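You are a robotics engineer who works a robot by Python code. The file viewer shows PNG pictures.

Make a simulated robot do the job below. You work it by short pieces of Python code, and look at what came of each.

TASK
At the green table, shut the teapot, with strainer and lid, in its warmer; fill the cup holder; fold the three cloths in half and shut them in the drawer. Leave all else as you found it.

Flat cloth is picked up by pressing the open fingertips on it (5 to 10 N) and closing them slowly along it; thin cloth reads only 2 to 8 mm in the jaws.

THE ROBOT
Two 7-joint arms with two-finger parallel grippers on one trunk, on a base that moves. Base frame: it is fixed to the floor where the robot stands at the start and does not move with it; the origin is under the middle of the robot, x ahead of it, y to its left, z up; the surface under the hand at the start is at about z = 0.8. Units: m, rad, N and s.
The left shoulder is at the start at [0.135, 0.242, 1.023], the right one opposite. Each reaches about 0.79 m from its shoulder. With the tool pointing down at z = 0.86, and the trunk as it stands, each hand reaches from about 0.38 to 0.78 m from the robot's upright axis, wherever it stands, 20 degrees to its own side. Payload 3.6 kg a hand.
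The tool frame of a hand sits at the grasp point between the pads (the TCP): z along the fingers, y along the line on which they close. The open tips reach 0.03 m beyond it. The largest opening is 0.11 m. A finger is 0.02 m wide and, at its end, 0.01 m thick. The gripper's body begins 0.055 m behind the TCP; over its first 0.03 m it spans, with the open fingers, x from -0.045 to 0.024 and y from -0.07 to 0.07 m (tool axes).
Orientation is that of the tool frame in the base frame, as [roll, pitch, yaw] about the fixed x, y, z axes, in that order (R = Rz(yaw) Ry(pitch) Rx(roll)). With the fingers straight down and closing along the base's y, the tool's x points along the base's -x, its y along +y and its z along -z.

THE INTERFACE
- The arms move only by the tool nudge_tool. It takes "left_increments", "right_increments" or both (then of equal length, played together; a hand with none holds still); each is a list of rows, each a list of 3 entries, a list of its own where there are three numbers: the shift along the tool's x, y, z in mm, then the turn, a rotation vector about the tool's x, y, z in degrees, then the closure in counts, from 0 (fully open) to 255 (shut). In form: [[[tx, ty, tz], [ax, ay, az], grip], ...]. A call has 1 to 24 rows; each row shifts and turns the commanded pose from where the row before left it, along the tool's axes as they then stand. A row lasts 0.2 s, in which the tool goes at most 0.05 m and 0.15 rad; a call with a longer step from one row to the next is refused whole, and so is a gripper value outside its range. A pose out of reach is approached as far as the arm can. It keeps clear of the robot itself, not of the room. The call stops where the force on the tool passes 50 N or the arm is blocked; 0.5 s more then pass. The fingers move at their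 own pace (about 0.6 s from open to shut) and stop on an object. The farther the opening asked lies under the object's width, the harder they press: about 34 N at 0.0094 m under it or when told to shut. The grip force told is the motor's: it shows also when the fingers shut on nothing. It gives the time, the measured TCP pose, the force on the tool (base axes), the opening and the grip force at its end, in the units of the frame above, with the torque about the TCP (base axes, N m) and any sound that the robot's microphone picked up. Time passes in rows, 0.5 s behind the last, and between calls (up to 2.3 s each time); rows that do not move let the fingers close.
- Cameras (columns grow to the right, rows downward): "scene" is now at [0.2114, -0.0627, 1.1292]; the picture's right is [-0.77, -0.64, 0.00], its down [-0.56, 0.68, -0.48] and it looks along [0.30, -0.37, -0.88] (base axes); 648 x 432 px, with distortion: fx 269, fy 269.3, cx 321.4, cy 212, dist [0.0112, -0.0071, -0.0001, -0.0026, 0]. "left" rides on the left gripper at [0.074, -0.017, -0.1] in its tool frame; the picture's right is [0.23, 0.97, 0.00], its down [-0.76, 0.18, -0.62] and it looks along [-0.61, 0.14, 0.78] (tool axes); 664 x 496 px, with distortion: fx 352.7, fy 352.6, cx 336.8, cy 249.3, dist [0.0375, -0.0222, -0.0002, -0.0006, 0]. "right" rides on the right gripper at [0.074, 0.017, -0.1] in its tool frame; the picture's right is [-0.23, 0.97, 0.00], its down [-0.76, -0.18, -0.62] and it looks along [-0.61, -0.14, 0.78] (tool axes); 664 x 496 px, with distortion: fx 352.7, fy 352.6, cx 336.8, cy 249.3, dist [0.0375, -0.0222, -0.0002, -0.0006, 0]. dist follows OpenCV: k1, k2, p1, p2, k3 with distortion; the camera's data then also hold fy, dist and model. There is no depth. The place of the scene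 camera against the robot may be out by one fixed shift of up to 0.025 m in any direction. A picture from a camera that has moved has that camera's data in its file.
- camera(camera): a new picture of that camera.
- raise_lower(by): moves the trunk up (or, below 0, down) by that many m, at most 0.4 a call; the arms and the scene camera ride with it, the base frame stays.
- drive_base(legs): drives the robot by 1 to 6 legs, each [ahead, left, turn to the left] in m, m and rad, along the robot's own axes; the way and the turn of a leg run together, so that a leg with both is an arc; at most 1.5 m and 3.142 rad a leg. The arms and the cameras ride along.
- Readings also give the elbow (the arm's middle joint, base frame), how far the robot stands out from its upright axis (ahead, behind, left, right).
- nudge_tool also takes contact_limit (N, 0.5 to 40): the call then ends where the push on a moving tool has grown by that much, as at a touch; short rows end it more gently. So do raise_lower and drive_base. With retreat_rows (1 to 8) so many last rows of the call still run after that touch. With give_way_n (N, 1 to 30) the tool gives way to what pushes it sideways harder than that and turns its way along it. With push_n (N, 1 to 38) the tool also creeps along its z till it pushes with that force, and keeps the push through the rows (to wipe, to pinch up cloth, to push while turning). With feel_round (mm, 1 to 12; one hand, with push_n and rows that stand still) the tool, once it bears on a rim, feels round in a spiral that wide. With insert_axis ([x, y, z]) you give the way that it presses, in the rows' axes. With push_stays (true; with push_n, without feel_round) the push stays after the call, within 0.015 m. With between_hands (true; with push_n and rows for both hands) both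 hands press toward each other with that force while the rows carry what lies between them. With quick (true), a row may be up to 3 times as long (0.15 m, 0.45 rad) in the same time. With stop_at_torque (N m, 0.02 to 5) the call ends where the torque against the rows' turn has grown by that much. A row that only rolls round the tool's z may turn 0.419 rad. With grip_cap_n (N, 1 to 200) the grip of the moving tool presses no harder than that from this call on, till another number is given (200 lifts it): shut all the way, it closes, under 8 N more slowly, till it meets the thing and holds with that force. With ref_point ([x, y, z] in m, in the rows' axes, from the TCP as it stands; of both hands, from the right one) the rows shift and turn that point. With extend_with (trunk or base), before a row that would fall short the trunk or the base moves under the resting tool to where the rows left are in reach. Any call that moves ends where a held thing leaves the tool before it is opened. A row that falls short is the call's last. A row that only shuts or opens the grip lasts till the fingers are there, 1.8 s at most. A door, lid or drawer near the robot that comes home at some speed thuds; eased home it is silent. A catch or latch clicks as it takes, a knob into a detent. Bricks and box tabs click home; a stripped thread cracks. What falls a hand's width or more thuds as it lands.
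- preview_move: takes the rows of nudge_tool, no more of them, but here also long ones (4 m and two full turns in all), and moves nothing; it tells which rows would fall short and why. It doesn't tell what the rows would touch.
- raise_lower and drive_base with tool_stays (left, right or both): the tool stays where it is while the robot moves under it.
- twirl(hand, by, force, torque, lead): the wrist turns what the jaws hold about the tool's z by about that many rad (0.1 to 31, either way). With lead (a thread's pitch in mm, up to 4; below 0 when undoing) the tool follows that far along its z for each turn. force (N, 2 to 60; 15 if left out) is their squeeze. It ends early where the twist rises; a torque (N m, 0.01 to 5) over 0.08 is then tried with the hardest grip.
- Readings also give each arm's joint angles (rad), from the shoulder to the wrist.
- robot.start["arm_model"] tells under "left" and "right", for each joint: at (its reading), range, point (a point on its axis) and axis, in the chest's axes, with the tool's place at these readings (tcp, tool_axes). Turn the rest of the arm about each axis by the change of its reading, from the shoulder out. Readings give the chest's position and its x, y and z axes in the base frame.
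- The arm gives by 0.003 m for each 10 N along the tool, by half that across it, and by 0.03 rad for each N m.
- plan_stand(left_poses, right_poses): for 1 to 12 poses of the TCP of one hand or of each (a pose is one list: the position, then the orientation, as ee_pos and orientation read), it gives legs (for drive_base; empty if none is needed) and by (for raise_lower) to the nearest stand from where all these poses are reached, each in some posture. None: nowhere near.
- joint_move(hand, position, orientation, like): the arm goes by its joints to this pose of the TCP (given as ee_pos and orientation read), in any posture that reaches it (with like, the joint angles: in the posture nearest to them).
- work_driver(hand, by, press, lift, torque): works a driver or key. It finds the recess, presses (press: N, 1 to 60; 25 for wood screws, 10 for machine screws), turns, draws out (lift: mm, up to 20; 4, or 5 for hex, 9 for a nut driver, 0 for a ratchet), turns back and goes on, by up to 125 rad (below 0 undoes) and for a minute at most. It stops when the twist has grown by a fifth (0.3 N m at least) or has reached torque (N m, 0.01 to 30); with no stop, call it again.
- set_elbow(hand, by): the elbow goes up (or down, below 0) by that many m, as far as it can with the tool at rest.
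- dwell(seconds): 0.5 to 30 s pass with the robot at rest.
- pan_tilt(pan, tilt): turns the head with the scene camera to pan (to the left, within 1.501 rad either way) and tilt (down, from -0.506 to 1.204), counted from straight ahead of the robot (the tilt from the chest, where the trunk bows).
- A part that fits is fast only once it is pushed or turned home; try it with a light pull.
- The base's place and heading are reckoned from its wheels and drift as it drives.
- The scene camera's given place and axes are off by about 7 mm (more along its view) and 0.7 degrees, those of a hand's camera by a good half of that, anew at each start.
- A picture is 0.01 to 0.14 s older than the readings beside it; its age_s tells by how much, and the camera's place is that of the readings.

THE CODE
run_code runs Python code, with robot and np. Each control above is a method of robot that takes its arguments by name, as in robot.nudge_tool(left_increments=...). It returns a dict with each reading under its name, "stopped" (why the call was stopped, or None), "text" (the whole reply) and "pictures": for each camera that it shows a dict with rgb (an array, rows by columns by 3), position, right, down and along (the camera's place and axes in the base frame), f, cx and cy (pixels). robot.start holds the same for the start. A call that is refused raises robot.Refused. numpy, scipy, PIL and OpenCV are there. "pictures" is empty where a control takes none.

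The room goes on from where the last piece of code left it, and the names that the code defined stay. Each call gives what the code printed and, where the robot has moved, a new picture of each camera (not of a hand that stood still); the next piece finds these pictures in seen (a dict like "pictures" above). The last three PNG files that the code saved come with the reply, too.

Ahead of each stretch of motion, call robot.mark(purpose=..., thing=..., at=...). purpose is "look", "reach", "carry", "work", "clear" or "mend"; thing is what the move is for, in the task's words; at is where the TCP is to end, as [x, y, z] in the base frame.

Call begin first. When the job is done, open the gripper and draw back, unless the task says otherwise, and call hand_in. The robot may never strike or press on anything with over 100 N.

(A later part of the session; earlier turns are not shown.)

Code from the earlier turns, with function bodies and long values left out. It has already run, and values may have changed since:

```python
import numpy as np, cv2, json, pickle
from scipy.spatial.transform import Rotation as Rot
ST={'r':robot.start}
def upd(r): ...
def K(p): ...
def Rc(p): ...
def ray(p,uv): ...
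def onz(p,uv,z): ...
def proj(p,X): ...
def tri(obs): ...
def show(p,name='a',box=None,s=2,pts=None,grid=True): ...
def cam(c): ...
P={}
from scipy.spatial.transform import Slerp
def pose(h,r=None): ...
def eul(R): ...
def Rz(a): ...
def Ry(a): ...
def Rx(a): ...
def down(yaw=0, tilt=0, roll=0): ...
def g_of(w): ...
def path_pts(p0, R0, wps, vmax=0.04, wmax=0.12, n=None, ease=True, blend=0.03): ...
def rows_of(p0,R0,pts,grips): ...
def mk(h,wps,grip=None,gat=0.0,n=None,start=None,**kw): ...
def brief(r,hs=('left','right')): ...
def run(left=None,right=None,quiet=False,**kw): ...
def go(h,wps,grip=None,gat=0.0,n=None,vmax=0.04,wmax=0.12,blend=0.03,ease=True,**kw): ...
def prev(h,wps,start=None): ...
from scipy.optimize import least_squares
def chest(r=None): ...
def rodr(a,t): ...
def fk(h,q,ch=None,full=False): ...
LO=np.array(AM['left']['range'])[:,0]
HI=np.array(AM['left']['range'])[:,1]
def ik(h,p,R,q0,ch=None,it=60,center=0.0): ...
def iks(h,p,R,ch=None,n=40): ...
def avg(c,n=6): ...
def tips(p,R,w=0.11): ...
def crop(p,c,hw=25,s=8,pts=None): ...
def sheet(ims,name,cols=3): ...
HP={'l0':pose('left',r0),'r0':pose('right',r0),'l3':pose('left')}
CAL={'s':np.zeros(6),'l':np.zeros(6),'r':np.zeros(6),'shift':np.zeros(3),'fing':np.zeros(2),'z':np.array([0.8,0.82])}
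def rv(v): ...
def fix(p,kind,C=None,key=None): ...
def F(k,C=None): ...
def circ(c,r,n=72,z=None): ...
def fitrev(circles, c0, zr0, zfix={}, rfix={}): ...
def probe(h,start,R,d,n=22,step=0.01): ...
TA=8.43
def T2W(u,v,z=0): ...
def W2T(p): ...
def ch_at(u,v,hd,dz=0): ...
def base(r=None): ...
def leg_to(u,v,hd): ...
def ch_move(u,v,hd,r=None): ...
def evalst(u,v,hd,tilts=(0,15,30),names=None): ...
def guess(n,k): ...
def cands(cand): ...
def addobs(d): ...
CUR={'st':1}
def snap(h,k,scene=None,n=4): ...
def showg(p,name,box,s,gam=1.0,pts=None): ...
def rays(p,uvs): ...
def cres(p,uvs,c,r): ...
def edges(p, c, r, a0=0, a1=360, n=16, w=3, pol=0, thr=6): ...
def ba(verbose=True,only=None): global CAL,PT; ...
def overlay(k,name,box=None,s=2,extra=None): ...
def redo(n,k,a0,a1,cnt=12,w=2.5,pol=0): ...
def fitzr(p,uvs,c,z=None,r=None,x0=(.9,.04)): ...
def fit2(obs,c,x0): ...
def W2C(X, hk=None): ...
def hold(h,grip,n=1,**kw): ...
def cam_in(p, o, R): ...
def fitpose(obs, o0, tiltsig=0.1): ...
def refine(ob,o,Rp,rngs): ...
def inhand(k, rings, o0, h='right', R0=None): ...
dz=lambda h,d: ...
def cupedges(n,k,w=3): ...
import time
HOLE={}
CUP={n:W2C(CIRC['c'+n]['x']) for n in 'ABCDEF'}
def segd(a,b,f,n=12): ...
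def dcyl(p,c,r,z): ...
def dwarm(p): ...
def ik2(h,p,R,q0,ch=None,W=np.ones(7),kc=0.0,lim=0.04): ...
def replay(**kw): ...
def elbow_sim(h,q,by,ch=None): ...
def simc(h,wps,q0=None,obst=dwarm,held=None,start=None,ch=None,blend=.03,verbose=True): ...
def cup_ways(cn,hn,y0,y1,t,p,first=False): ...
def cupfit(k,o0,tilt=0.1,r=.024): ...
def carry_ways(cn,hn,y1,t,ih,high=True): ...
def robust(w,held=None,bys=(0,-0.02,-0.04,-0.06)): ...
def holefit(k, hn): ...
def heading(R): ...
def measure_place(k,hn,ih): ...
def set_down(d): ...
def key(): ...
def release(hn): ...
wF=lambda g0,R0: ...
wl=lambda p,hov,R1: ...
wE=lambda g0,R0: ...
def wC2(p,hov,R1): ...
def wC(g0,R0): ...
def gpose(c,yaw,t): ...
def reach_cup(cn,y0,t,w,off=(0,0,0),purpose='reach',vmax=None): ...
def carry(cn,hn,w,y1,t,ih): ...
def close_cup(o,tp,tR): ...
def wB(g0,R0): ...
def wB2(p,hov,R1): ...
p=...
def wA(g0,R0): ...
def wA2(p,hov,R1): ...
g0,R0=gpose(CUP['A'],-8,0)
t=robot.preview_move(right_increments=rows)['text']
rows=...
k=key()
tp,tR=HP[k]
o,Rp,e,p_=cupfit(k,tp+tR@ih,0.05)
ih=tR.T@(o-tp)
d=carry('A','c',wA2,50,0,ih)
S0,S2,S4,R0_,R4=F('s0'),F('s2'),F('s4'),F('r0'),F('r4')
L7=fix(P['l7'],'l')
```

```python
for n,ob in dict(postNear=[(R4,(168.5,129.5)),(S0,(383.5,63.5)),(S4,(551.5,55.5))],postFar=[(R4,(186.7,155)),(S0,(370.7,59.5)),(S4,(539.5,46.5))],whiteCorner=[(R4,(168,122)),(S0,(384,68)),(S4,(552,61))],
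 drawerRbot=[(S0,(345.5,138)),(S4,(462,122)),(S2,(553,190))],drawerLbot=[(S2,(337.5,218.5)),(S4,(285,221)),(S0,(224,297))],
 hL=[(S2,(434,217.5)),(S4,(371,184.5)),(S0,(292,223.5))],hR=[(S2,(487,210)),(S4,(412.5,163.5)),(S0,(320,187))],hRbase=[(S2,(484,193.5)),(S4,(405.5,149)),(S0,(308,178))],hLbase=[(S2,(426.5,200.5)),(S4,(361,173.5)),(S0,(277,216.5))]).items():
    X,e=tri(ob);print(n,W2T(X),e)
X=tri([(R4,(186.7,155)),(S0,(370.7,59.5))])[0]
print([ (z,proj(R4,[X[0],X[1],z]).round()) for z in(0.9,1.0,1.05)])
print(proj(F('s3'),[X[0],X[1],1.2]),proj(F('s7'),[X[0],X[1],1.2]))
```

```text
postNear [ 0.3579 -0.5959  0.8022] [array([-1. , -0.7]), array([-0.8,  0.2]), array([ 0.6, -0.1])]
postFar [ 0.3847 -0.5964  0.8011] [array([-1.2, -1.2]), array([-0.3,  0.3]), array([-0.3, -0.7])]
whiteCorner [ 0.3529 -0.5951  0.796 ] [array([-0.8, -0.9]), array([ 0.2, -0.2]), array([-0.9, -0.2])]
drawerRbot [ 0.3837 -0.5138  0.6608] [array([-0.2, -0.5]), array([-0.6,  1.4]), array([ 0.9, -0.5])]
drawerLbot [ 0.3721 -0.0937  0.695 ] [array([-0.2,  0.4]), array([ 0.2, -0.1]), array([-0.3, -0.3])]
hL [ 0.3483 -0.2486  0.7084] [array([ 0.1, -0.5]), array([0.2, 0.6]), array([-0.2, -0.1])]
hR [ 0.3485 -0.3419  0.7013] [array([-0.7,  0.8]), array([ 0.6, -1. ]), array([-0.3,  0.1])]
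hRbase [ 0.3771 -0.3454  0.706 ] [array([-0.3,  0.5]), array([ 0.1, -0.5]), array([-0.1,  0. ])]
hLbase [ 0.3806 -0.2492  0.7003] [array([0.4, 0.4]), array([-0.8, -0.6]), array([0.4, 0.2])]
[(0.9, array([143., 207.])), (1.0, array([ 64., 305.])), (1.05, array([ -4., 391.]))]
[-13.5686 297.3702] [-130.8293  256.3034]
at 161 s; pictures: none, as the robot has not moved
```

```python
def TR(R): return Rz(TA)@R
def side(yaw,pitch,camright=True):
    # tool nearly level, pointing along table u turned by yaw, pitched down; closing axis upright
    z=np.array([1.,0,0]);x=np.array([0,-1.,0]) if camright else np.array([0,1.,0]);y=np.cross(z,x)
    return Rz(TA+yaw)@Ry(pitch)@np.c_[x,y,z]
def dbox(p,lo,hi): return np.linalg.norm(np.maximum(0,np.maximum(np.array(lo)-p,p-np.array(hi))))
def dtrunk(p,ch):
    c,C=ch;l=C.T@(p-c);d1=dbox(l,(-.1,-.134,-.36),(.1,.134,.08))
    ax=c-C[:,2]*.351;Q=np.c_[np.cross(C[:,1],[0,0,1]),C[:,1],[0,0,1]];l2=Q.T@(p-ax);return min(d1,dbox(l2,(-.12,-.134,-.8),(.12,.134,0)))
def follow(h,q,poses,ch,obst=None):
    p0,R0=fk(h,q,ch);pts,_,_=path_pts(p0,R0,poses,ease=False,vmax=.025,wmax=.08,blend=.015);err=0;m=9;dt=9;do=9;jump=0
    for p,R in pts:
        qo=q;q,e=ik2(h,p,R,q,ch,kc=.001);jump=max(jump,np.abs(q-qo).max());err=max(err,e);m=min(m,np.min(np.minimum(q-LO,HI-q)));J=fk(h,q,ch,True)[2];sg=1 if h=='right' else -1
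        for f,i in((lambda x:dtrunk(x,ch),0),(obst,1)):
            if f is None: continue
            d=min(segd(J[3],J[5],f,8)-.042,segd(J[5],p-R[:,2]*.1,f,3)-.055,f(p+R@np.array([.078,sg*.017,-.103]))-.028)
            if i: do=min(do,d,segd(J[1],J[3],f,6)-.05)
            else: dt=min(dt,d)
    return q,dict(err=round(err,4),m=round(m,2),trunk=round(dt,3),obst=round(do,3),jump=round(jump,2),elb=W2T(J[3]).round(2))
for v0 in(-0.10,-0.14):
  ch=ch_move(-0.13,v0,0)
  for yaw,pitch in[(0,15),(25,0),(0,0)]:
    for cr in(True,False):
        R=side(yaw,pitch,cr);g=T2W(0.348,-0.296,0.705)-R[:,2]*.012
        for q in iks('right',g,R,ch,n=14):
            q2,info=follow('right',q,[(g-T2W(0.28,0,0),)],ch)
            if info['err']<.003 and info['m']>.06: print(v0,yaw,pitch,cr,q.round(2),W2T(fk('right',q,ch,True)[2][3]).round(2),'->',q2.round(2),info)
```

```text
-2.49] [-0.11 -0.38  0.82] -> [-0.75  0.31 -0.46  1.74  0.28  1.19 -2.49] {'err': np.float64(0.0), 'm': np.float64(0.4), 'trunk': np.float64(0.006), 'obst': 9, 'jump': np.float64(0.07), 'elb': array([-0.27, -0.43,  0.93])}
-0.1 0 0 True [-0.15 -0.07 -0.07  1.61  0.04  0.37 -1.88] [-0.12 -0.32  0.82] -> [-0.85  0.   -0.15  1.74 -0.18  1.04 -2.04] {'err': np.float64(0.0), 'm': np.float64(0.31), 'trunk': np.float64(0.006), 'obst': 9, 'jump': np.float64(0.08), 'elb': array([-0.29, -0.34,  0.94])}
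-0.1 0 0 True [ 0.35  0.62 -1.18  1.61 -1.06 -1.31  0.89] [ 0.01 -0.5   0.86] -> [-0.24  0.69 -1.28  1.74 -1.32 -1.84  1.17] {'err': np.float64(0.0), 'm': np.float64(0.72), 'trunk': np.float64(0.006), 'obst': 9, 'jump': np.float64(0.05), 'elb': array([-0.14, -0.52,  0.89])}
-0.1 0 0 False [ 0.64  0.67 -1.6   1.61  1.44  1.62  0.11] [ 0.07 -0.51  0.88] -> [-0.01  0.72 -1.59  1.74  0.66  2.11 -0.19] {'err': np.float64(0.0), 'm': np.float64(0.72), 'trunk': np.float64(-0.028), 'obst': 9, 'jump': np.float64(0.07), 'elb': array([-0.09, -0.53,  0.88])}
-0.1 0 0 False [ 0.77  0.65 -1.79  1.61 -0.58 -1.75 -1.96] [ 0.1  -0.51  0.9 ] -> [ 0.15  0.7  -1.81  1.74 -0.8  -2.32 -1.77] {'err': np.float64(0.0), 'm': np.float64(0.54), 'trunk': np.float64(-0.028), 'obst': 9, 'jump': np.float64(0.06), 'elb': array([-0.06, -0.52,  0.87])}
-0.1 0 0 False [-0.11  0.15 -0.31  1.61 -2.12 -0.52 -2.23] [-0.11 -0.38  0.82] -> [-0.75  0.3  -0.46  1.74 -2.22 -1.19 -1.83] {'err': np.float64(0.0), 'm': np.float64(0.4), 'trunk': np.float64(-0.028), 'obst': 9, 'jump': np.float64(0.07), 'elb': array([-0.27, -0.42,  0.93])}
-0.1 0 0 False [ 0.15  0.53 -0.88  1.61  1.26  1.06  0.23] [-0.03 -0.48  0.84] -> [-0.46  0.61 -0.97  1.74  0.59  1.59  0.2 ] {'err': np.float64(0.0), 'm': np.float64(0.7), 'trunk': np.float64(-0.028), 'obst': 9, 'jump': np.float64(0.06), 'elb': array([-0.19, -0.5 ,  0.9 ])}
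-0.14 0 15 True [ 0.25  0.54 -1.    1.79 -0.76 -1.13  0.39] [-0.01 -0.52  0.84] -> [-0.35  0.65 -1.19  1.94 -1.26 -1.55  0.8 ] {'err': np.float64(0.0), 'm': np.float64(0.52), 'trunk': np.float64(-0.034), 'obst': 9, 'jump': np.float64(0.05), 'elb': array([-0.17, -0.55,  0.89])}
-0.14 0 15 True [-0.19 -0.37  0.05  1.79 -2.34  0.15  0.34] [-0.12 -0.27  0.84] -> [-0.86  0.19 -0.45  1.94 -2.19 -0.79  0.93] {'err': np.float64(0.0), 'm': np.float64(0.07), 'trunk': np.float64(-0.037), 'obst': 9, 'jump': np.float64(0.09), 'elb': array([-0.29, -0.43,  0.95])}
-0.14 0 15 True [ 1.    0.59 -1.99  1.79 -0.14 -1.81  1.09] [ 0.15 -0.53  0.92] -> [ 0.33  0.63 -2.03  1.94 -0.43 -2.41  1.28] {'err': np.float64(0.0), 'm': np.float64(0.45), 'trunk': np.float64(-0.034), 'obst': 9, 'jump': np.float64(0.06), 'elb': array([-0.01, -0.54,  0.86])}
-0.14 0 15 True [-0.08  0.19 -0.46  1.79 -1.05 -0.59 -0.09] [-0.1  -0.43  0.82] -> [-0.74  0.38 -0.66  1.94 -1.82 -1.01  0.78] {'err': np.float64(0.0), 'm': np.float64(0.41), 'trunk': np.float64(-0.034), 'obst': 9, 'jump': np.float64(0.09), 'elb': array([-0.26, -0.48,  0.93])}
-0.14 0 15 False [ 0.17  0.49 -0.88  1.79  1.76  1.03 -0.25] [-0.03 -0.51  0.84] -> [-0.47  0.6  -1.03  1.94  0.94  1.41 -0.04] {'err': np.float64(0.0), 'm': np.float64(0.52), 'trunk': np.float64(-0.034), 'obst': 9, 'jump': np.float64(0.08), 'elb': array([-0.19, -0.54,  0.9 ])}
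-0.14 0 15 False [-0.19 -0.33  0.02  1.79 -2.58  0.12 -2.52] [-0.12 -0.28  0.84] -> [-0.91  0.1  -0.36  1.94 -2.4  -0.71 -2.08] {'err': np.float64(0.0), 'm': np.float64(0.09), 'trunk': np.float64(-0.034), 'obst': 9, 'jump': np.float64(0.08), 'elb': array([-0.3 , -0.4 ,  0.96])}
-0.14 0 15 False [ 0.58  0.64 -1.44  1.79  1.8   1.45 -0.15] [ 0.07 -0.55  0.88] -> [-0.04  0.69 -1.56  1.94  0.97  1.9  -0.29] {'err': np.float64(0.0), 'm': np.float64(0.52), 'trunk': np.float64(-0.034), 'obst': 9, 'jump': np.float64(0.07), 'elb': array([-0.1 , -0.56,  0.87])}
-0.14 0 15 False [ 0.81  0.64 -1.74  1.79 -0.32 -1.65 -2.25] [ 0.11 -0.54  0.9 ] -> [ 0.2   0.67 -1.86  1.94 -0.65 -2.21 -2.02] {'err': np.float64(0.0), 'm': np.float64(0.52), 'trunk': np.float64(-0.034), 'obst': 9, 'jump': np.float64(0.06), 'elb': array([-0.05, -0.55,  0.86])}
-0.14 25 0 True [ 0.24  0.65 -0.95  1.58 -1.78 -0.71  1.12] [-0.01 -0.55  0.86] -> [-0.35  0.77 -1.06  1.77 -1.9  -1.28  1.16] {'err': np.float64(0.0), 'm': np.float64(0.71), 'trunk': np.float64(0.014), 'obst': 9, 'jump': np.float64(0.06), 'elb': array([-0.15, -0.58,  0.91])}
-0.14 25 0 True [-0.1   0.02 -0.02  1.58  2.33 -0.58  2.63] [-0.1  -0.39  0.82] -> [-0.81 -0.13  0.12  1.77  2.72 -1.17  2.39] {'err': np.float64(0.0), 'm': np.float64(0.15), 'trunk': np.float64(0.014), 'obst': 9, 'jump': np.float64(0.07), 'elb': array([-0.28, -0.35,  0.94])}
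-0.14 25 0 True [ 0.06  0.49 -0.61  1.58  0.58  0.48 -2.04] [-0.05 -0.52  0.84] -> [-0.63  0.58 -0.63  1.77  0.22  1.04 -2.33] {'err': np.float64(0.0), 'm': np.float64(0.53), 'trunk': np.float64(0.014), 'obst': 9, 'jump': np.float64(0.07), 'elb': array([-0.22, -0.54,  0.92])}
-0.14 25 0 False [ 0.18  0.61 -0.84  1.58 -1.92 -0.63 -1.98] [-0.02 -0.54  0.85] -> [-0.45  0.72 -0.93  1.77 -2.02 -1.2  -1.94] {'err': np.float64(0.0), 'm': np.float64(0.71), 'trunk': np.float64(-0.028), 'obst': 9, 'jump': np.float64(0.06), 'elb': array([-0.17, -0.57,  0.92])}
-0.14 25 0 False [ 0.08  0.52 -0.67  1.58  0.68  0.52  1.02] [-0.05 -0.52  0.84] -> [-0.58  0.63 -0.71  1.77  0.3   1.08  0.72] {'err': np.float64(0.0), 'm': np.float64(0.57), 'trunk': np.float64(-0.028), 'obst': 9, 'jump': np.float64(0.07), 'elb': array([-0.21, -0.55,  0.92])}
-0.14 25 0 False [-0.1  -0.02  0.02  1.58 -1.21  0.63  2.37] [-0.1  -0.38  0.82] -> [-0.82 -0.12  0.11  1.77 -1.05  1.16  1.75] {'err': np.float64(0.0), 'm': np.float64(0.28), 'trunk': np.float64(-0.028), 'obst': 9, 'jump': np.float64(0.07), 'elb': array([-0.28, -0.35,  0.94])}
-0.14 25 0 False [-0.1  -0.09  0.1   1.58  2.15 -0.71 -0.36] [-0.1  -0.36  0.82] -> [-0.8  -0.24  0.21  1.77  2.62 -1.27 -0.63] {'err': np.float64(0.0), 'm': np.float64(0.17), 'trunk': np.float64(-0.028), 'obst': 9, 'jump': np.float64(0.07), 'elb': array([-0.28, -0.32,  0.94])}
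-0.14 25 0 False [ 0.87  0.73 -1.89  1.58  1.35  1.34  0.48] [ 0.11 -0.57  0.92] -> [ 0.27  0.81 -1.91  1.77  0.74  1.82  0.01] {'err': np.float64(0.0), 'm': np.float64(0.66), 'trunk': np.float64(-0.028), 'obst': 9, 'jump': np.float64(0.06), 'elb': array([-0.03, -0.59,  0.89])}
-0.14 0 0 True [ 0.67  0.57 -1.64  1.58 -0.67 -1.68  1.05] [ 0.09 -0.52  0.87] -> [ 0.08  0.61 -1.71  1.71 -0.92 -2.21  1.23] {'err': np.float64(0.0), 'm': np.float64(0.65), 'trunk': np.float64(-0.034), 'obst': 9, 'jump': np.float64(0.05), 'elb': array([-0.07, -0.54,  0.85])}
-0.14 0 0 True [ 0.22  0.46 -0.99  1.58 -1.23 -1.15  0.76] [-0.01 -0.5   0.83] -> [-0.35  0.55 -1.12  1.71 -1.52 -1.67  1.07] {'err': np.float64(0.0), 'm': np.float64(0.75), 'trunk': np.float64(-0.034), 'obst': 9, 'jump': np.float64(0.05), 'elb': array([-0.17, -0.52,  0.88])}
-0.14 0 0 False [-0.03  0.2  -0.52  1.58 -1.79 -0.71 -2.42] [-0.08 -0.43  0.82] -> [-0.63  0.35 -0.69  1.71 -2.01 -1.31 -2.  ] {'err': np.float64(0.0), 'm': np.float64(0.52), 'trunk': np.float64(-0.034), 'obst': 9, 'jump': np.float64(0.06), 'elb': array([-0.24, -0.47,  0.91])}
-0.14 0 0 False [-0.15 -0.2  -0.06  1.58 -0.12  0.4   1.28] [-0.12 -0.32  0.83] -> [-0.84 -0.11 -0.17  1.71 -0.29  1.06  1.09] {'err': np.float64(0.0), 'm': np.float64(0.21), 'trunk': np.float64(-0.034), 'obst': 9, 'jump': np.float64(0.08), 'elb': array([-0.29, -0.34,  0.94])}
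-0.14 0 0 False [ 0.57  0.57 -1.51  1.58 -0.78 -1.58 -2.17] [ 0.07 -0.52  0.86] -> [ 0.    0.61 -1.6   1.71 -1.04 -2.1  -1.96] {'err': np.float64(0.0), 'm': np.float64(0.75), 'trunk': np.float64(-0.034), 'obst': 9, 'jump': np.float64(0.05), 'elb': array([-0.09, -0.54,  0.86])}
-0.14 0 0 False [ 0.6   0.57 -1.55  1.58  1.43  1.61  0.04] [ 0.07 -0.53  0.87] -> [-0.03  0.61 -1.56  1.71  0.67  2.06 -0.23] {'err': np.float64(0.0), 'm': np.float64(0.75), 'trunk': np.float64(-0.034), 'obst': 9, 'jump': np.float64(0.07), 'elb': array([-0.1 , -0.54,  0.86])}
at 161 s; pictures: none, as the robot has not moved
```

```python
def Robot2W(x,y,z,b=None):
    b=base() if b is None else b;return np.r_[b[:2],0]+Rz(np.degrees(b[2]))@np.array([x,y,z])
hd=np.degrees(base()[2]);p,R=pose('right');ch1=ch_move(-0.13,-0.11,0)
Rh=side(20,0);gh=T2W(0.348,-0.296,0.705)-Rh[:,2]*.012;pre=gh-Rh[:,2]*.07
for tgt,yw in[((0.36,-0.28,0.93),0),((0.33,-0.32,0.92),20),((0.33,-0.32,0.92),60),((0.38,-0.30,0.93),60),((0.30,-0.30,0.90),60)]:
    X=Robot2W(*tgt);q=simc('right',[(p+[0,0,.07],),(X,down(hd+yw))]);print(W2T(X))
    q2,info=follow('right',q,[(pre,Rh)],ch1);print('   ->',q2.round(2),info)
```

```text
err 0.0000 m 0.10 jump 0.07 arm 0.047 hand 0.031 held 9.000 [-0.43  2.13  0.48  2.42  2.06 -1.28  1.48] elb [ 0.695 -0.013  1.251]
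[0.5724 0.1171 0.93  ]
   -> [-1.11  2.54 -0.05  2.28 -0.18 -1.88  1.91] {'err': np.float64(0.2284), 'm': np.float64(0.03), 'trunk': np.float64(0.112), 'obst': 9, 'jump': np.float64(0.3), 'elb': array([ 0.22, -0.53,  1.16])}
 err 0.0104 m 0.07 jump 0.22 arm 0.047 hand 0.025 held 9.000 [-0.19  2.01  0.17  2.45  2.03 -1.3   0.99] elb [ 0.699 -0.066  1.238]
[0.5907 0.0705 0.92  ]
   -> [-1.12  2.52  0.05  2.31  0.05 -1.81  1.88] {'err': np.float64(0.2248), 'm': np.float64(0.04), 'trunk': np.float64(0.125), 'obst': 9, 'jump': np.float64(0.38), 'elb': array([ 0.22, -0.53,  1.16])}
 err 0.0052 m 0.05 jump 0.08 arm 0.047 hand 0.028 held 9.000 [-0.3   1.83  0.36  2.47  2.05 -1.54  0.41] elb [ 0.711 -0.083  1.19 ]
[0.5907 0.0705 0.92  ]
   -> [-1.11  2.38  0.03  2.3  -0.31 -1.61  1.55] {'err': np.float64(0.1873), 'm': np.float64(0.04), 'trunk': np.float64(0.133), 'obst': 9, 'jump': np.float64(0.41), 'elb': array([ 0.19, -0.57,  1.15])}
 err 0.0002 m 0.18 jump 0.06 arm 0.047 hand 0.031 held 9.000 [-0.54  2.01  0.61  2.33  2.1  -1.44  0.39] elb [ 0.709 -0.028  1.216]
[0.5999 0.1236 0.93  ]
   -> [-1.06  2.52  0.03  2.29 -0.19 -1.6   1.66] {'err': np.float64(0.1985), 'm': np.float64(0.03), 'trunk': np.float64(0.131), 'obst': 9, 'jump': np.float64(0.4), 'elb': array([ 0.22, -0.53,  1.17])}
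 err 0.0316 m 0.04 jump 0.42 arm 0.047 hand 0.027 held 9.000 [-0.28  2.49 -0.03  2.47  1.96 -0.66  0.11] elb [0.639 0.027 1.329]
[0.5579 0.0555 0.9   ]
   -> [-1.1   2.51 -0.03  2.28 -0.24 -1.69  1.69] {'err': np.float64(0.1874), 'm': np.float64(0.04), 'trunk': np.float64(0.13), 'obst': 9, 'jump': np.float64(0.35), 'elb': array([ 0.22, -0.54,  1.16])}
at 161 s; pictures: none, as the robot has not moved
```

```python
def dtable(p):
    t=W2T(p);return min(dbox(t,(.363,-.568,.66),(1.0,.35,.80)),dbox(t,(.353,-1.6,.66),(1.0,-.59,.80)),dbox(t,(.355,-.63,.8),(.387,-.596,1.5)))
Rp90=TR(down(90));pinkR=T2W(0.509,-0.208,0.86)
X=Robot2W(0.37,-0.31,0.93);qB=simc('right',[(p+[0,0,.07],),(X,down(hd+55))]);print(W2T(fk('right',qB,ch1)[0]))
res=[]
rng=np.random.default_rng(1)
for i in range(60):
    via=T2W(rng.uniform(0.02,0.24),rng.uniform(-0.68,-0.42),rng.uniform(0.70,0.92));f=rng.uniform(0.2,0.9)
    R0=fk('right',qB,ch1)[1];Rv=Slerp([0,1],Rot.from_matrix([R0,Rh]))(f).as_matrix()
    q2,info=follow('right',qB,[(via,Rv),(pre,Rh)],ch1,dtable)
    if info['err']<.004: res.append((via,f,q2,info));print(W2T(via).round(2),round(f,2),q2.round(2),{k:(float(v) if k!='elb' else v) for k,v in info.items()})
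print('family A direct')
for q in iks('right',pinkR,Rp90,ch1,n=25):
    q2,info=follow('right',q,[(T2W(.25,-.33,.86),),(pre,Rh),(gh,),(gh-T2W(.28,0,0),)],ch1,None);print(q.round(2),'->',q2.round(2),{k:(float(v) if k!='elb' else v) for k,v in info.items()})
```

```text
err 0.0001 m 0.15 jump 0.06 arm 0.047 hand 0.031 held 9.000 [-0.48  1.96  0.56  2.36  2.09 -1.48  0.47] elb [ 0.711 -0.046  1.209]
[ 0.24 -0.42  0.93]
[ 0.22 -0.57  0.83] 0.22 [-0.23  0.5  -0.4   1.71  0.38  0.56 -1.94] {'err': 0.0001, 'm': 0.12, 'trunk': 0.12, 'obst': 0.116, 'jump': 0.19, 'elb': array([-0.13, -0.49,  0.86])}
[ 0.24 -0.62  0.76] 0.25 [-0.27  0.42 -0.3   1.71  0.16  0.51 -1.75] {'err': 0.0, 'm': 0.15, 'trunk': 0.12, 'obst': 0.094, 'jump': 0.14, 'elb': array([-0.14, -0.47,  0.85])}
family A direct
[ 1.26 -0.06 -0.49  0.88  1.3  -2.37 -0.24] -> [-0.83  0.07 -0.02  1.76 -0.64  1.04 -1.6 ] {'err': 0.0061, 'm': 0.04, 'trunk': 0.035, 'obst': 9.0, 'jump': 0.27, 'elb': array([-0.29, -0.37,  0.94])}
[ 1.78  0.15 -1.88  0.88 -1.84  1.58  1.81] -> [ 0.46  0.76 -2.21  1.76 -0.89 -2.21  1.37] {'err': 0.2411, 'm': 0.03, 'trunk': 0.035, 'obst': 9.0, 'jump': 2.0, 'elb': array([ 0.01, -0.55,  0.88])}
[ 1.21 -0.23 -0.1   0.88  2.17  2.44  0.87] -> [-0.82 -0.13  0.16  1.76  2.8  -1.17  2.37] {'err': 0.1361, 'm': 0.04, 'trunk': -0.033, 'obst': 9.0, 'jump': 1.45, 'elb': array([-0.29, -0.32,  0.94])}
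[ 1.49  0.14 -1.21  0.88  1.81 -1.99 -0.24] -> [ 0.27  0.83 -1.94  1.76 -1.15 -1.97  1.26] {'err': 0.0061, 'm': 0.04, 'trunk': 0.035, 'obst': 9.0, 'jump': 0.24, 'elb': array([-0.03, -0.56,  0.89])}
at 161 s; pictures: none, as the robot has not moved
```

```python
release('c')
p,R=pose('right');X=Robot2W(0.37,-0.31,0.93)
robot.mark(purpose='clear',thing='cup',at=[float(v) for v in X])
go('right',[(p+[0,0,.07],),(X,down(hd+55))],grip=g_of(0.045),gat=0.6,vmax=0.03,blend=0.02)
snap('right','r70','s70');show(P['s70'],'a',(140,130,380,280),5)
```

```text
right pos [0.5809, 0.198, 0.9297] rpy [-3.138, -0.003, -1.014] F [-0.2, -0.2, -0.3] M [0.03, -0.03, 0.0] w 0.0449 gf 0.1 elb [0.7111, -0.0439, 1.21] q [-0.489, 1.96, 0.562, 2.36, 2.091, -1.48, 0.473]
right joints allow a turn about the tool's z of: [2.967, -3.491] | robot x, y, heading: [0.1497, -0.0205, 1.165] | chest position: [0.18, 0.0481, 1.1277] | t 164.7
at 165 s; pictures: scene, right, a.png
```

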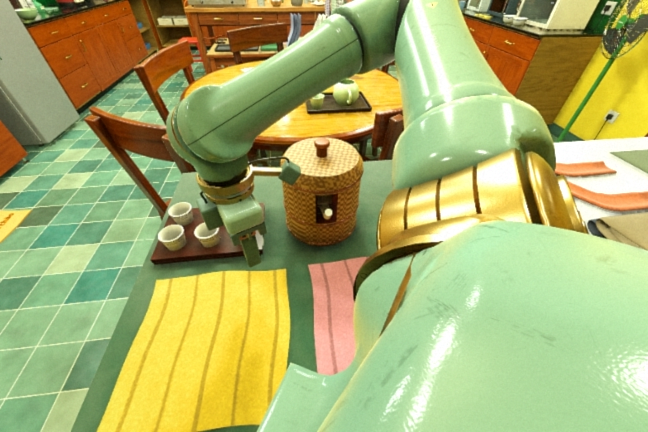

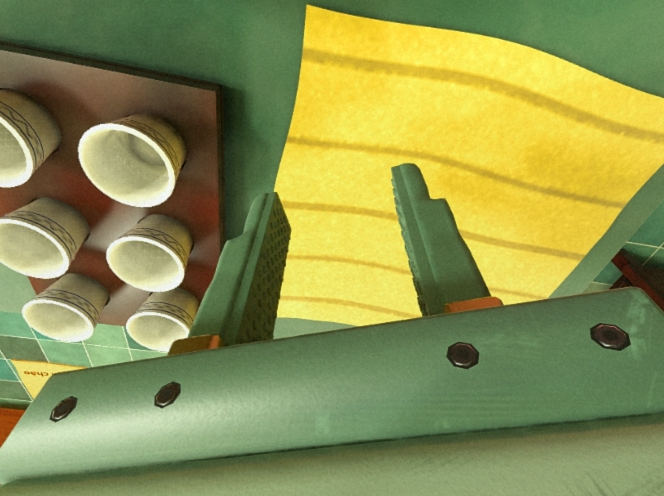

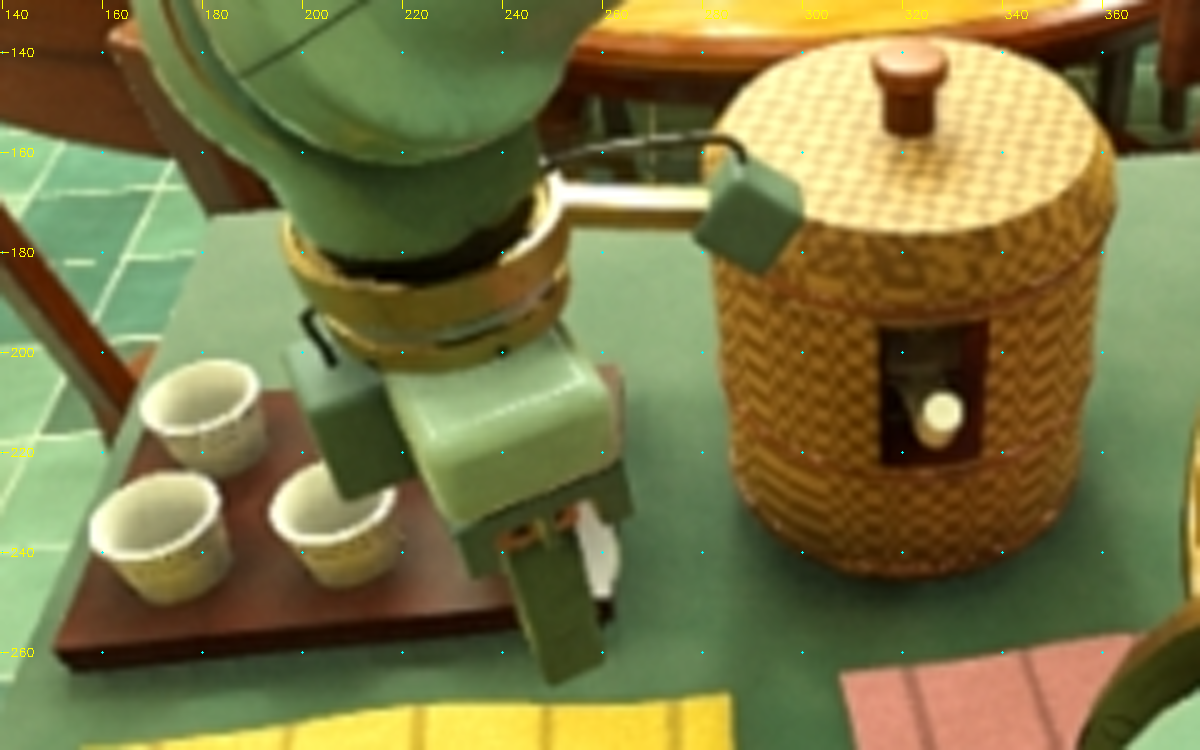

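```python
lg=leg_to(-0.13,-0.11,-0.5);print(lg)
robot.mark(purpose='reach',thing='drawer',at=[float(v) for v in T2W(0.24,-0.42,0.93)])
r=upd(robot.drive_base(legs=[lg]));brief(r);print(W2T(np.r_[base()[:2],0]),np.degrees(base()[2])-TA)
CUR['st']=2
r=upd(robot.pan_tilt(pan=-0.15,tilt=0.85))
snap('right','r71','s71');snap('left','l71');show(P['s71'],'a',None,2)
```

```text
[-0.28595502272100337, 0.07698835169633342, -1.0265953903168497]
left pos [0.3974, 0.3654, 1.0904] rpy [-3.141, 0.438, -2.658] F [0.1, 0.2, -0.4] M [-0.03, -0.01, -0.03] w 0.11 gf 0.1 elb [0.062, 0.4119, 1.1791] q [2.142, 1.131, -1.609, 1.655, -2.334, 1.897, -2.901]
right pos [0.2974, -0.3854, 0.9298] rpy [-3.14, -0.003, -2.049] F [-0.7, 0.2, 0.3] M [-0.02, -0.11, 0.0] w 0.0449 gf 0.0 elb [0.1559, -0.621, 1.2099] q [-0.489, 1.96, 0.562, 2.358, 2.091, -1.48, 0.473]
robot x, y, heading: [-0.1139, -0.1237, 0.133] | chest position: [-0.0366, -0.1176, 1.1276] | t 168.0
[-0.1308 -0.1057  0.    ] -0.8096613247600501
at 170 s; pictures: scene, right, left, a.png
```

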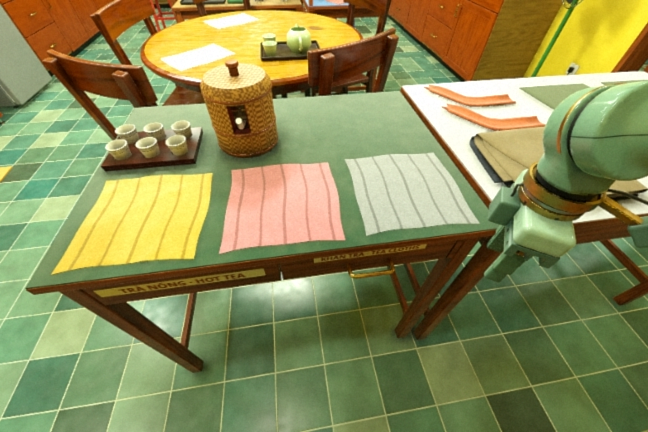

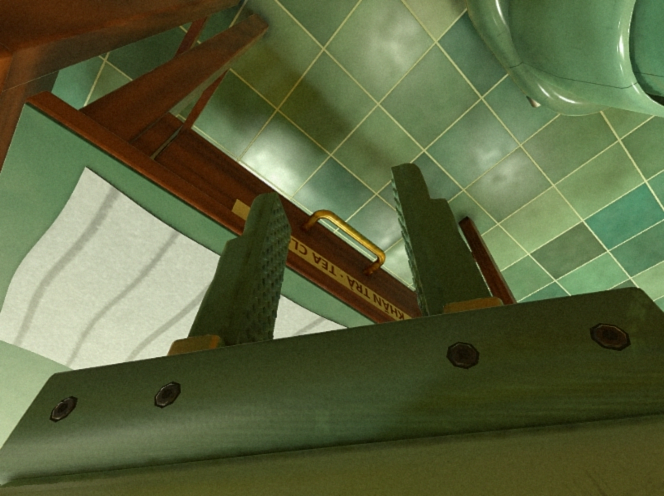

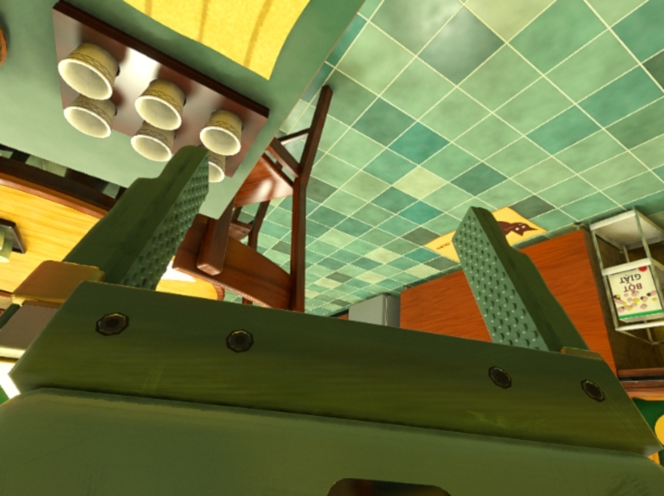

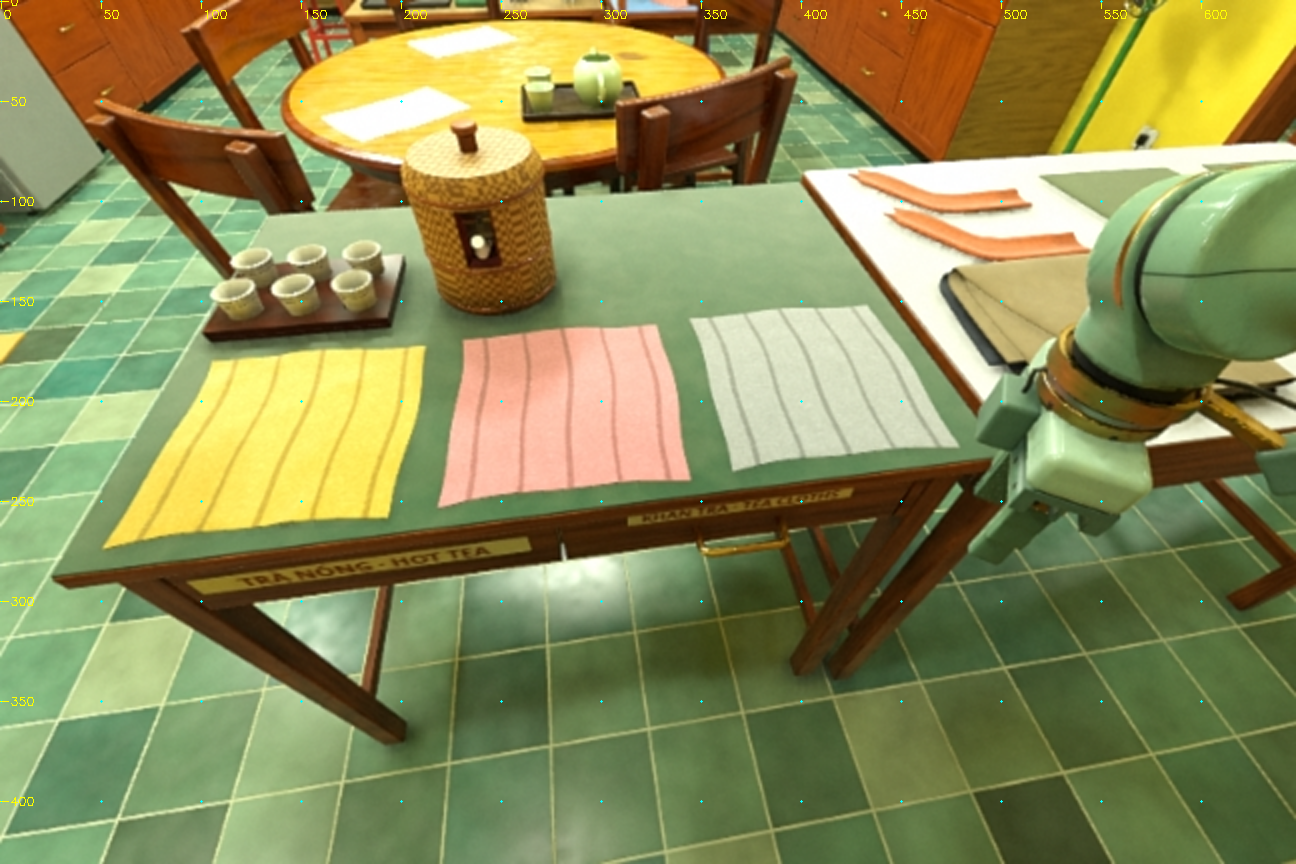

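```python
CC={n:onz(F('s2'),uv,0.8015) for n,uv in dict(yNL=(16.5,223),yNR=(222.5,200.5),pNL=(258,193),pNR=(444.5,172.5)).items()}
for n in('yFL','yFR','pFL','pFR','gFL','gFR','gNL','gNR','hFL','hFR','hBR','tNR'): CC[n]=PT[n]
def corner(p,uv,w=3):
    g=p['rgb'].astype(np.float32);g=np.ascontiguousarray(g.mean(2))
    c=np.array([[uv]],np.float32);cv2.cornerSubPix(g,c,(w,w),(-1,-1),(3,30,0.01));return c[0,0].astype(float)
cand={'yNL':[('s71',(52,273.5))],'yNR':[('s71',(194,259))],'yFL':[('s71',(106,180))],'yFR':[('s71',(212,173))],'pNL':[('s71',(219.5,253))],'pNR':[('s71',(344.5,240))],'pFL':[('s71',(232,170))],'pFR':[('s71',(328,162))],'gNL':[('s71',(366.5,235))],'gNR':[('s71',(479,223.5)),('r71',(86,167))],'gFL':[('s71',(345.5,159))],'gFR':[('s71',(433,152.5))],'hFL':[('s71',(101,166)),('l71',(270,111))],'tNR':[('r71',(26,102))]}
cand={n:[(k,tuple(corner(P[k],uv)) if n[0] in 'ypg' else uv) for k,uv in l] for n,l in cand.items()}
cands(cand)
def localize(st,obs):
    def f(x):
        C=dict(CAL);C['st_%s'%st]=x
        return np.concatenate([proj(F(k,C),CC[n])-uv for n,l in obs.items() for k,uv in l])
    s=least_squares(f,np.zeros(3),x_scale=.003,loss='soft_l1');CAL['st_%s'%st]=s.x;print('station',st,s.x,'res',s.fun.round(1))
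localize(2,cand)
show(P['r71'],'a',(270,190,420,300),8);show(P['s71'],'c',(270,225,450,300),7)
```

```text
station 2 [-0.0007  0.0012  0.007 ] res [ 0.5  0.6  1.   0.4 -0.8  0.6  0.2 -0.3  0.5  0.5  0.8  0.2 -0.   0.1  0.3 -0.1  0.4  0.2  0.2 -0.1  0.8 -0.3  0.4  0.2  0.2 -0.1 -0.7  0.4 -2.6
  4.8 -0.1  1.1]
at 170 s; pictures: b.png, a.png, c.png
```

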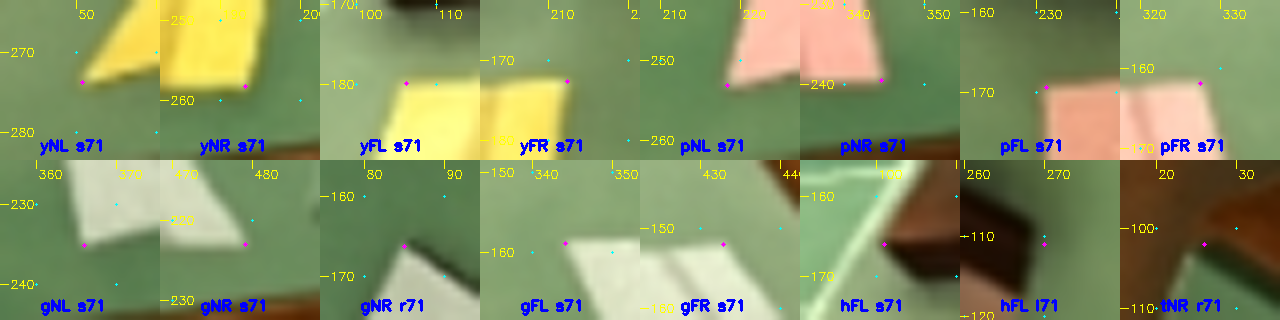

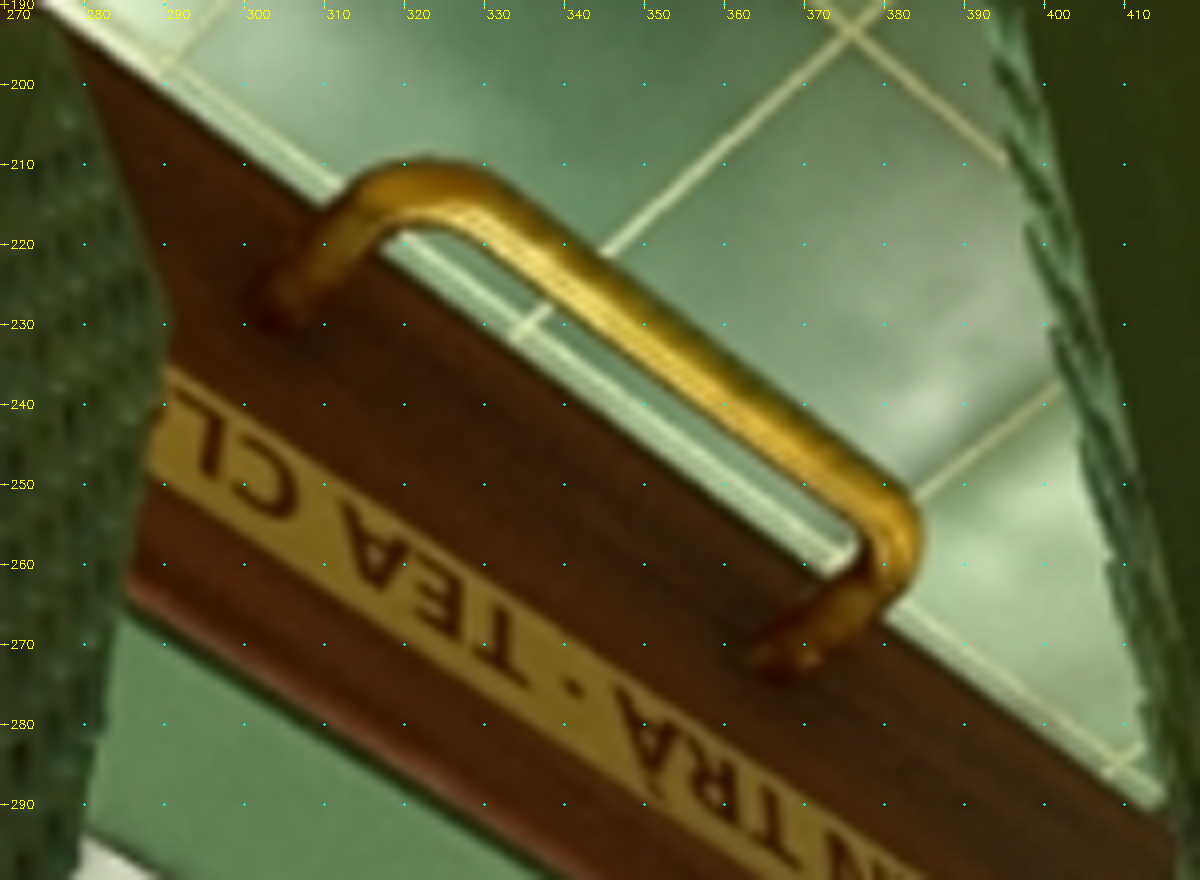

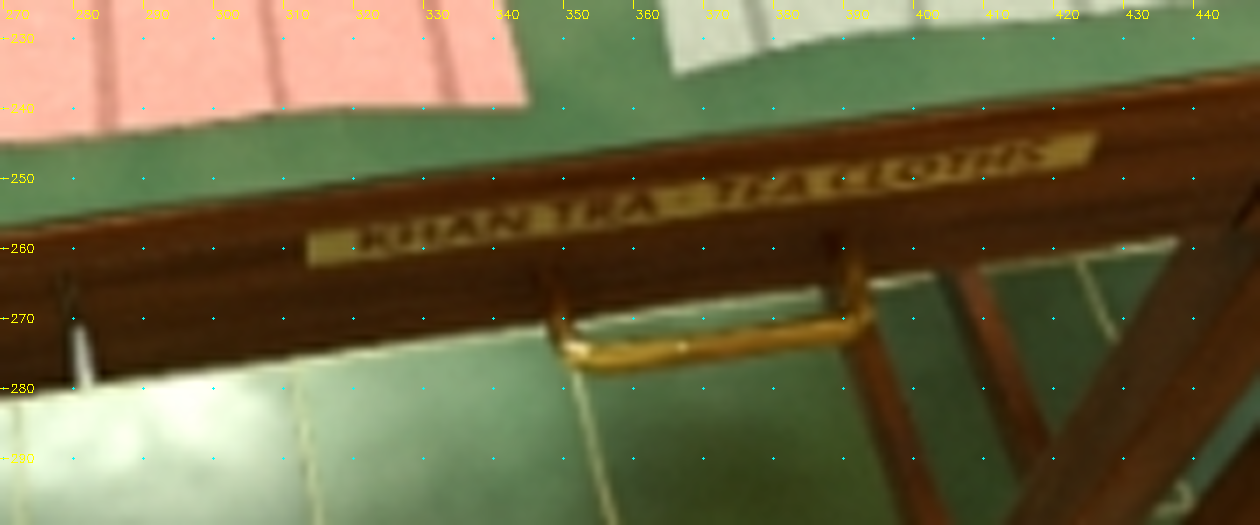

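```python
R71,S71=F('r71'),F('s71')
for n,ob in dict(hR=[(R71,(321,209.5)),(S71,(394,271.3))],hL=[(R71,(385.5,256)),(S71,(350.5,275.7))],bR=[(R71,(303,228)),(S71,(388.5,259))],bL=[(R71,(365,273)),(S71,(346,264))]).items():
    X,e=tri(ob);print(n,W2T(X),e)
def TC(u,v,z): return W2C(T2W(u,v,z))
def CT(X):
    d=CAL.get('st_%s'%CUR['st'],np.zeros(3));return W2T(rv([0,0,d[2]])@np.array(X)+np.r_[d[:2],0])
def TRc(R): return rv([0,0,-CAL.get('st_%s'%CUR['st'],np.zeros(3))[2]])@Rz(TA)@R
def side(yaw,pitch):
    z=np.array([1.,0,0]);x=np.array([0,-1.,0]);return TRc(Rz(yaw)@Ry(pitch)@np.c_[x,np.cross(z,x),z])
def onu(p,uv,u):
    d=W2T(ray(p,uv));o=W2T(p['position']);return o+d*(u-o[0])/d[0]
print('front bottom',onu(S71,(300,277),0.378),onu(S71,(420,261),0.378),'gap',onu(S71,(281.5,279),0.378),'label',onu(S71,(314,262.5),0.378),onu(S71,(314,257.5),0.378))
```

```text
hR [ 0.3496 -0.3491  0.6982] [array([ 0.9, -1.2]), array([-0.1, -0.7])]
hL [ 0.3513 -0.248   0.6975] [array([-0.6,  0.8]), array([0.1, 0.5])]
bR [ 0.3835 -0.3476  0.6963] [array([ 0.7, -0.9]), array([-0.1, -0.6])]
bL [ 0.3868 -0.2452  0.6942] [array([ 0.6, -0.8]), array([-0.1, -0.6])]
front bottom [ 0.378  -0.135   0.6764] [ 0.378  -0.4315  0.6724] gap [ 0.378  -0.0924  0.6793] label [ 0.378  -0.1689  0.733 ] [ 0.378  -0.1693  0.7535]
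at 170 s; pictures: none, as the robot has not moved
```

```python
chn=chest();Rh=side(20,0);gh=TC(0.350,-0.300,0.700)-Rh[:,2]*.014;pre=gh-Rh[:,2]*.055
qB=np.array(ST['r']['right_joint angles']);R0=pose('right')[1];qs=[qB,elbow_sim('right',qB,0.02),elbow_sim('right',qB,-0.02)]
def fast(h,q,poses,ch,blend=.02):
    p0,R0=fk(h,q,ch);pts,_,T=path_pts(p0,R0,poses,ease=False,vmax=.03,wmax=.1,blend=blend);err=0;m=9;L=0
    for p,R in pts:
        qo=q;q,e=ik2(h,p,R,q,ch,kc=.001);L=max(L,np.abs(q-qo).max());err=max(err,e);m=min(m,np.min(np.minimum(q-LO,HI-q)))
        if err>.01: break
    return q,err,m,L,len(pts)
rng=np.random.default_rng(2);res=[];t0=time.time()
while time.time()-t0<100:
    via=TC(rng.uniform(0.10,0.26),rng.uniform(-0.66,-0.46),rng.uniform(0.72,0.92));f=rng.uniform(0.0,0.5)
    Rv=Slerp([0,1],Rot.from_matrix([R0,Rh]))(f).as_matrix();w=[(via,Rv),(pre,Rh)]
    o=fast('right',qB,w,chn)
    if o[1]<.002:
        o2=[fast('right',q,w,chn) for q in qs[1:]];res.append((max(x[1] for x in o2),max(x[3] for x in o2+[o]),min(x[2] for x in o2+[o]),o[4],CT(via),f,o[0],w))
res.sort(key=lambda r:(r[0]>.002,r[1]))
for r_ in res[:12]: print('err %.4f jump %.2f m %.2f n %d'%r_[:4],r_[4].round(2),round(r_[5],2),r_[6].round(2))
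```

```text
err 0.0001 jump 0.17 m 0.17 n 25 [ 0.24 -0.62  0.79] 0.1 [-0.24  0.32 -0.21  1.66 -0.18  0.5  -1.46]
err 0.0001 jump 0.17 m 0.17 n 27 [ 0.22 -0.65  0.74] 0.06 [-0.24  0.33 -0.22  1.66 -0.13  0.5  -1.5 ]
err 0.0001 jump 0.17 m 0.16 n 25 [ 0.23 -0.62  0.74] 0.16 [-0.24  0.32 -0.21  1.66 -0.17  0.5  -1.47]
err 0.0001 jump 0.18 m 0.16 n 24 [ 0.25 -0.63  0.77] 0.17 [-0.23  0.35 -0.25  1.66 -0.07  0.5  -1.55]
err 0.0001 jump 0.18 m 0.18 n 25 [ 0.26 -0.63  0.81] 0.08 [-0.24  0.32 -0.21  1.66 -0.18  0.5  -1.46]
err 0.0001 jump 0.18 m 0.17 n 26 [ 0.24 -0.65  0.74] 0.14 [-0.24  0.35 -0.24  1.66 -0.08  0.5  -1.54]
err 0.0001 jump 0.18 m 0.16 n 24 [ 0.24 -0.61  0.75] 0.2 [-0.24  0.31 -0.2   1.66 -0.19  0.5  -1.45]
err 0.0001 jump 0.18 m 0.15 n 23 [ 0.23 -0.6   0.73] 0.23 [-0.25  0.3  -0.18  1.66 -0.25  0.5  -1.4 ]
err 0.0002 jump 0.18 m 0.17 n 24 [ 0.24 -0.61  0.8 ] 0.1 [-0.24  0.31 -0.2   1.66 -0.21  0.5  -1.44]
err 0.0001 jump 0.18 m 0.15 n 23 [ 0.24 -0.6   0.75] 0.23 [-0.25  0.3  -0.19  1.66 -0.23  0.5  -1.42]
err 0.0001 jump 0.18 m 0.16 n 23 [ 0.26 -0.61  0.77] 0.21 [-0.24  0.31 -0.2   1.66 -0.2   0.5  -1.45]
err 0.0001 jump 0.19 m 0.16 n 26 [ 0.2  -0.59  0.75] 0.03 [-0.26  0.24 -0.13  1.66 -0.43  0.51 -1.27]
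at 170 s; pictures: none, as the robot has not moved
```

```python
def dtable(p):
    t=CT(p);return min(dbox(t,(.363,-.568,.765),(1.0,.35,.80)),dbox(t,(.385,-.56,.665),(1.0,.34,.80)),dbox(t,(.353,-1.6,.66),(1.0,-.59,.80)),dbox(t,(.355,-.63,.8),(.387,-.596,1.5)),dbox(t,(.37,-.65,0),(.43,-.50,.7)))
def fmt(info): return {k:(float(v) if k!='elb' else v) for k,v in info.items()}
Rv=Slerp([0,1],Rot.from_matrix([R0,Rh]))(0.2).as_matrix();w=[(TC(0.225,-0.605,0.75),Rv),(pre,Rh)]
q,info=follow('right',qB,w,chn,dtable);print(q.round(2),fmt(info))
q,info=follow('right',q,[(gh,),(gh-TC(.28,0,0)+TC(0,0,0),)],chn);print(q.round(2),fmt(info))
rows=mk('right',w,vmax=.042,wmax=.125,blend=.04);print(len(rows));t=robot.preview_move(right_increments=rows[:24])['text'];print(t)
```

```text
[-0.23  0.36 -0.25  1.66 -0.05  0.5  -1.56] {'err': 0.0, 'm': 0.15, 'trunk': 0.127, 'obst': 0.1, 'jump': 0.13, 'elb': array([-0.14, -0.45,  0.84])}
[-0.79  0.3  -0.22  1.73 -0.25  1.01 -1.89] {'err': 0.0001, 'm': 0.36, 'trunk': 0.04, 'obst': 9.0, 'jump': 0.07, 'elb': array([-0.28, -0.44,  0.94])}
20
every row is in reach
at 170 s; pictures: scene
```

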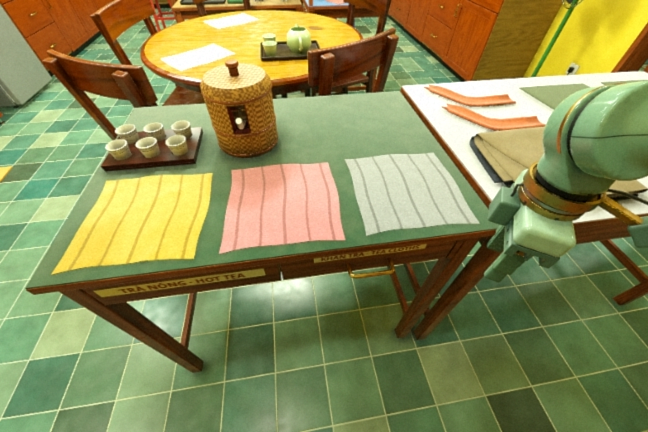

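```python
robot.mark(purpose='reach',thing='drawer',at=[float(v) for v in gh])
r=run(right=rows)
snap('right','r72','s72');p72=F('r72')
bar=np.array([T2W(0.350,v,0.700) for v in np.linspace(-0.349,-0.248,11)])
show(p72,'a',(0,0,664,370),2,proj(p72,bar));show(F('s72'),'b',(300,60,648,360),3,proj(F('s72'),bar))
```

```text
right pos [0.3284, -0.2805, 0.7002] rpy [-1.571, -0.002, -1.084] F [-1.9, 0.0, 0.4] M [-0.03, 0.07, -0.18] w 0.0449 gf 0.1 elb [-0.0721, -0.467, 0.8442] q [-0.236, 0.347, -0.243, 1.663, -0.073, 0.494, -1.548]
right joints allow a turn about the tool's z of: [5.585, -2.094] | robot x, y, heading: [-0.1137, -0.1237, 0.135] | chest position: [-0.0362, -0.1174, 1.1275] | t 174.0
at 174 s; pictures: scene, right, a.png, b.png
```

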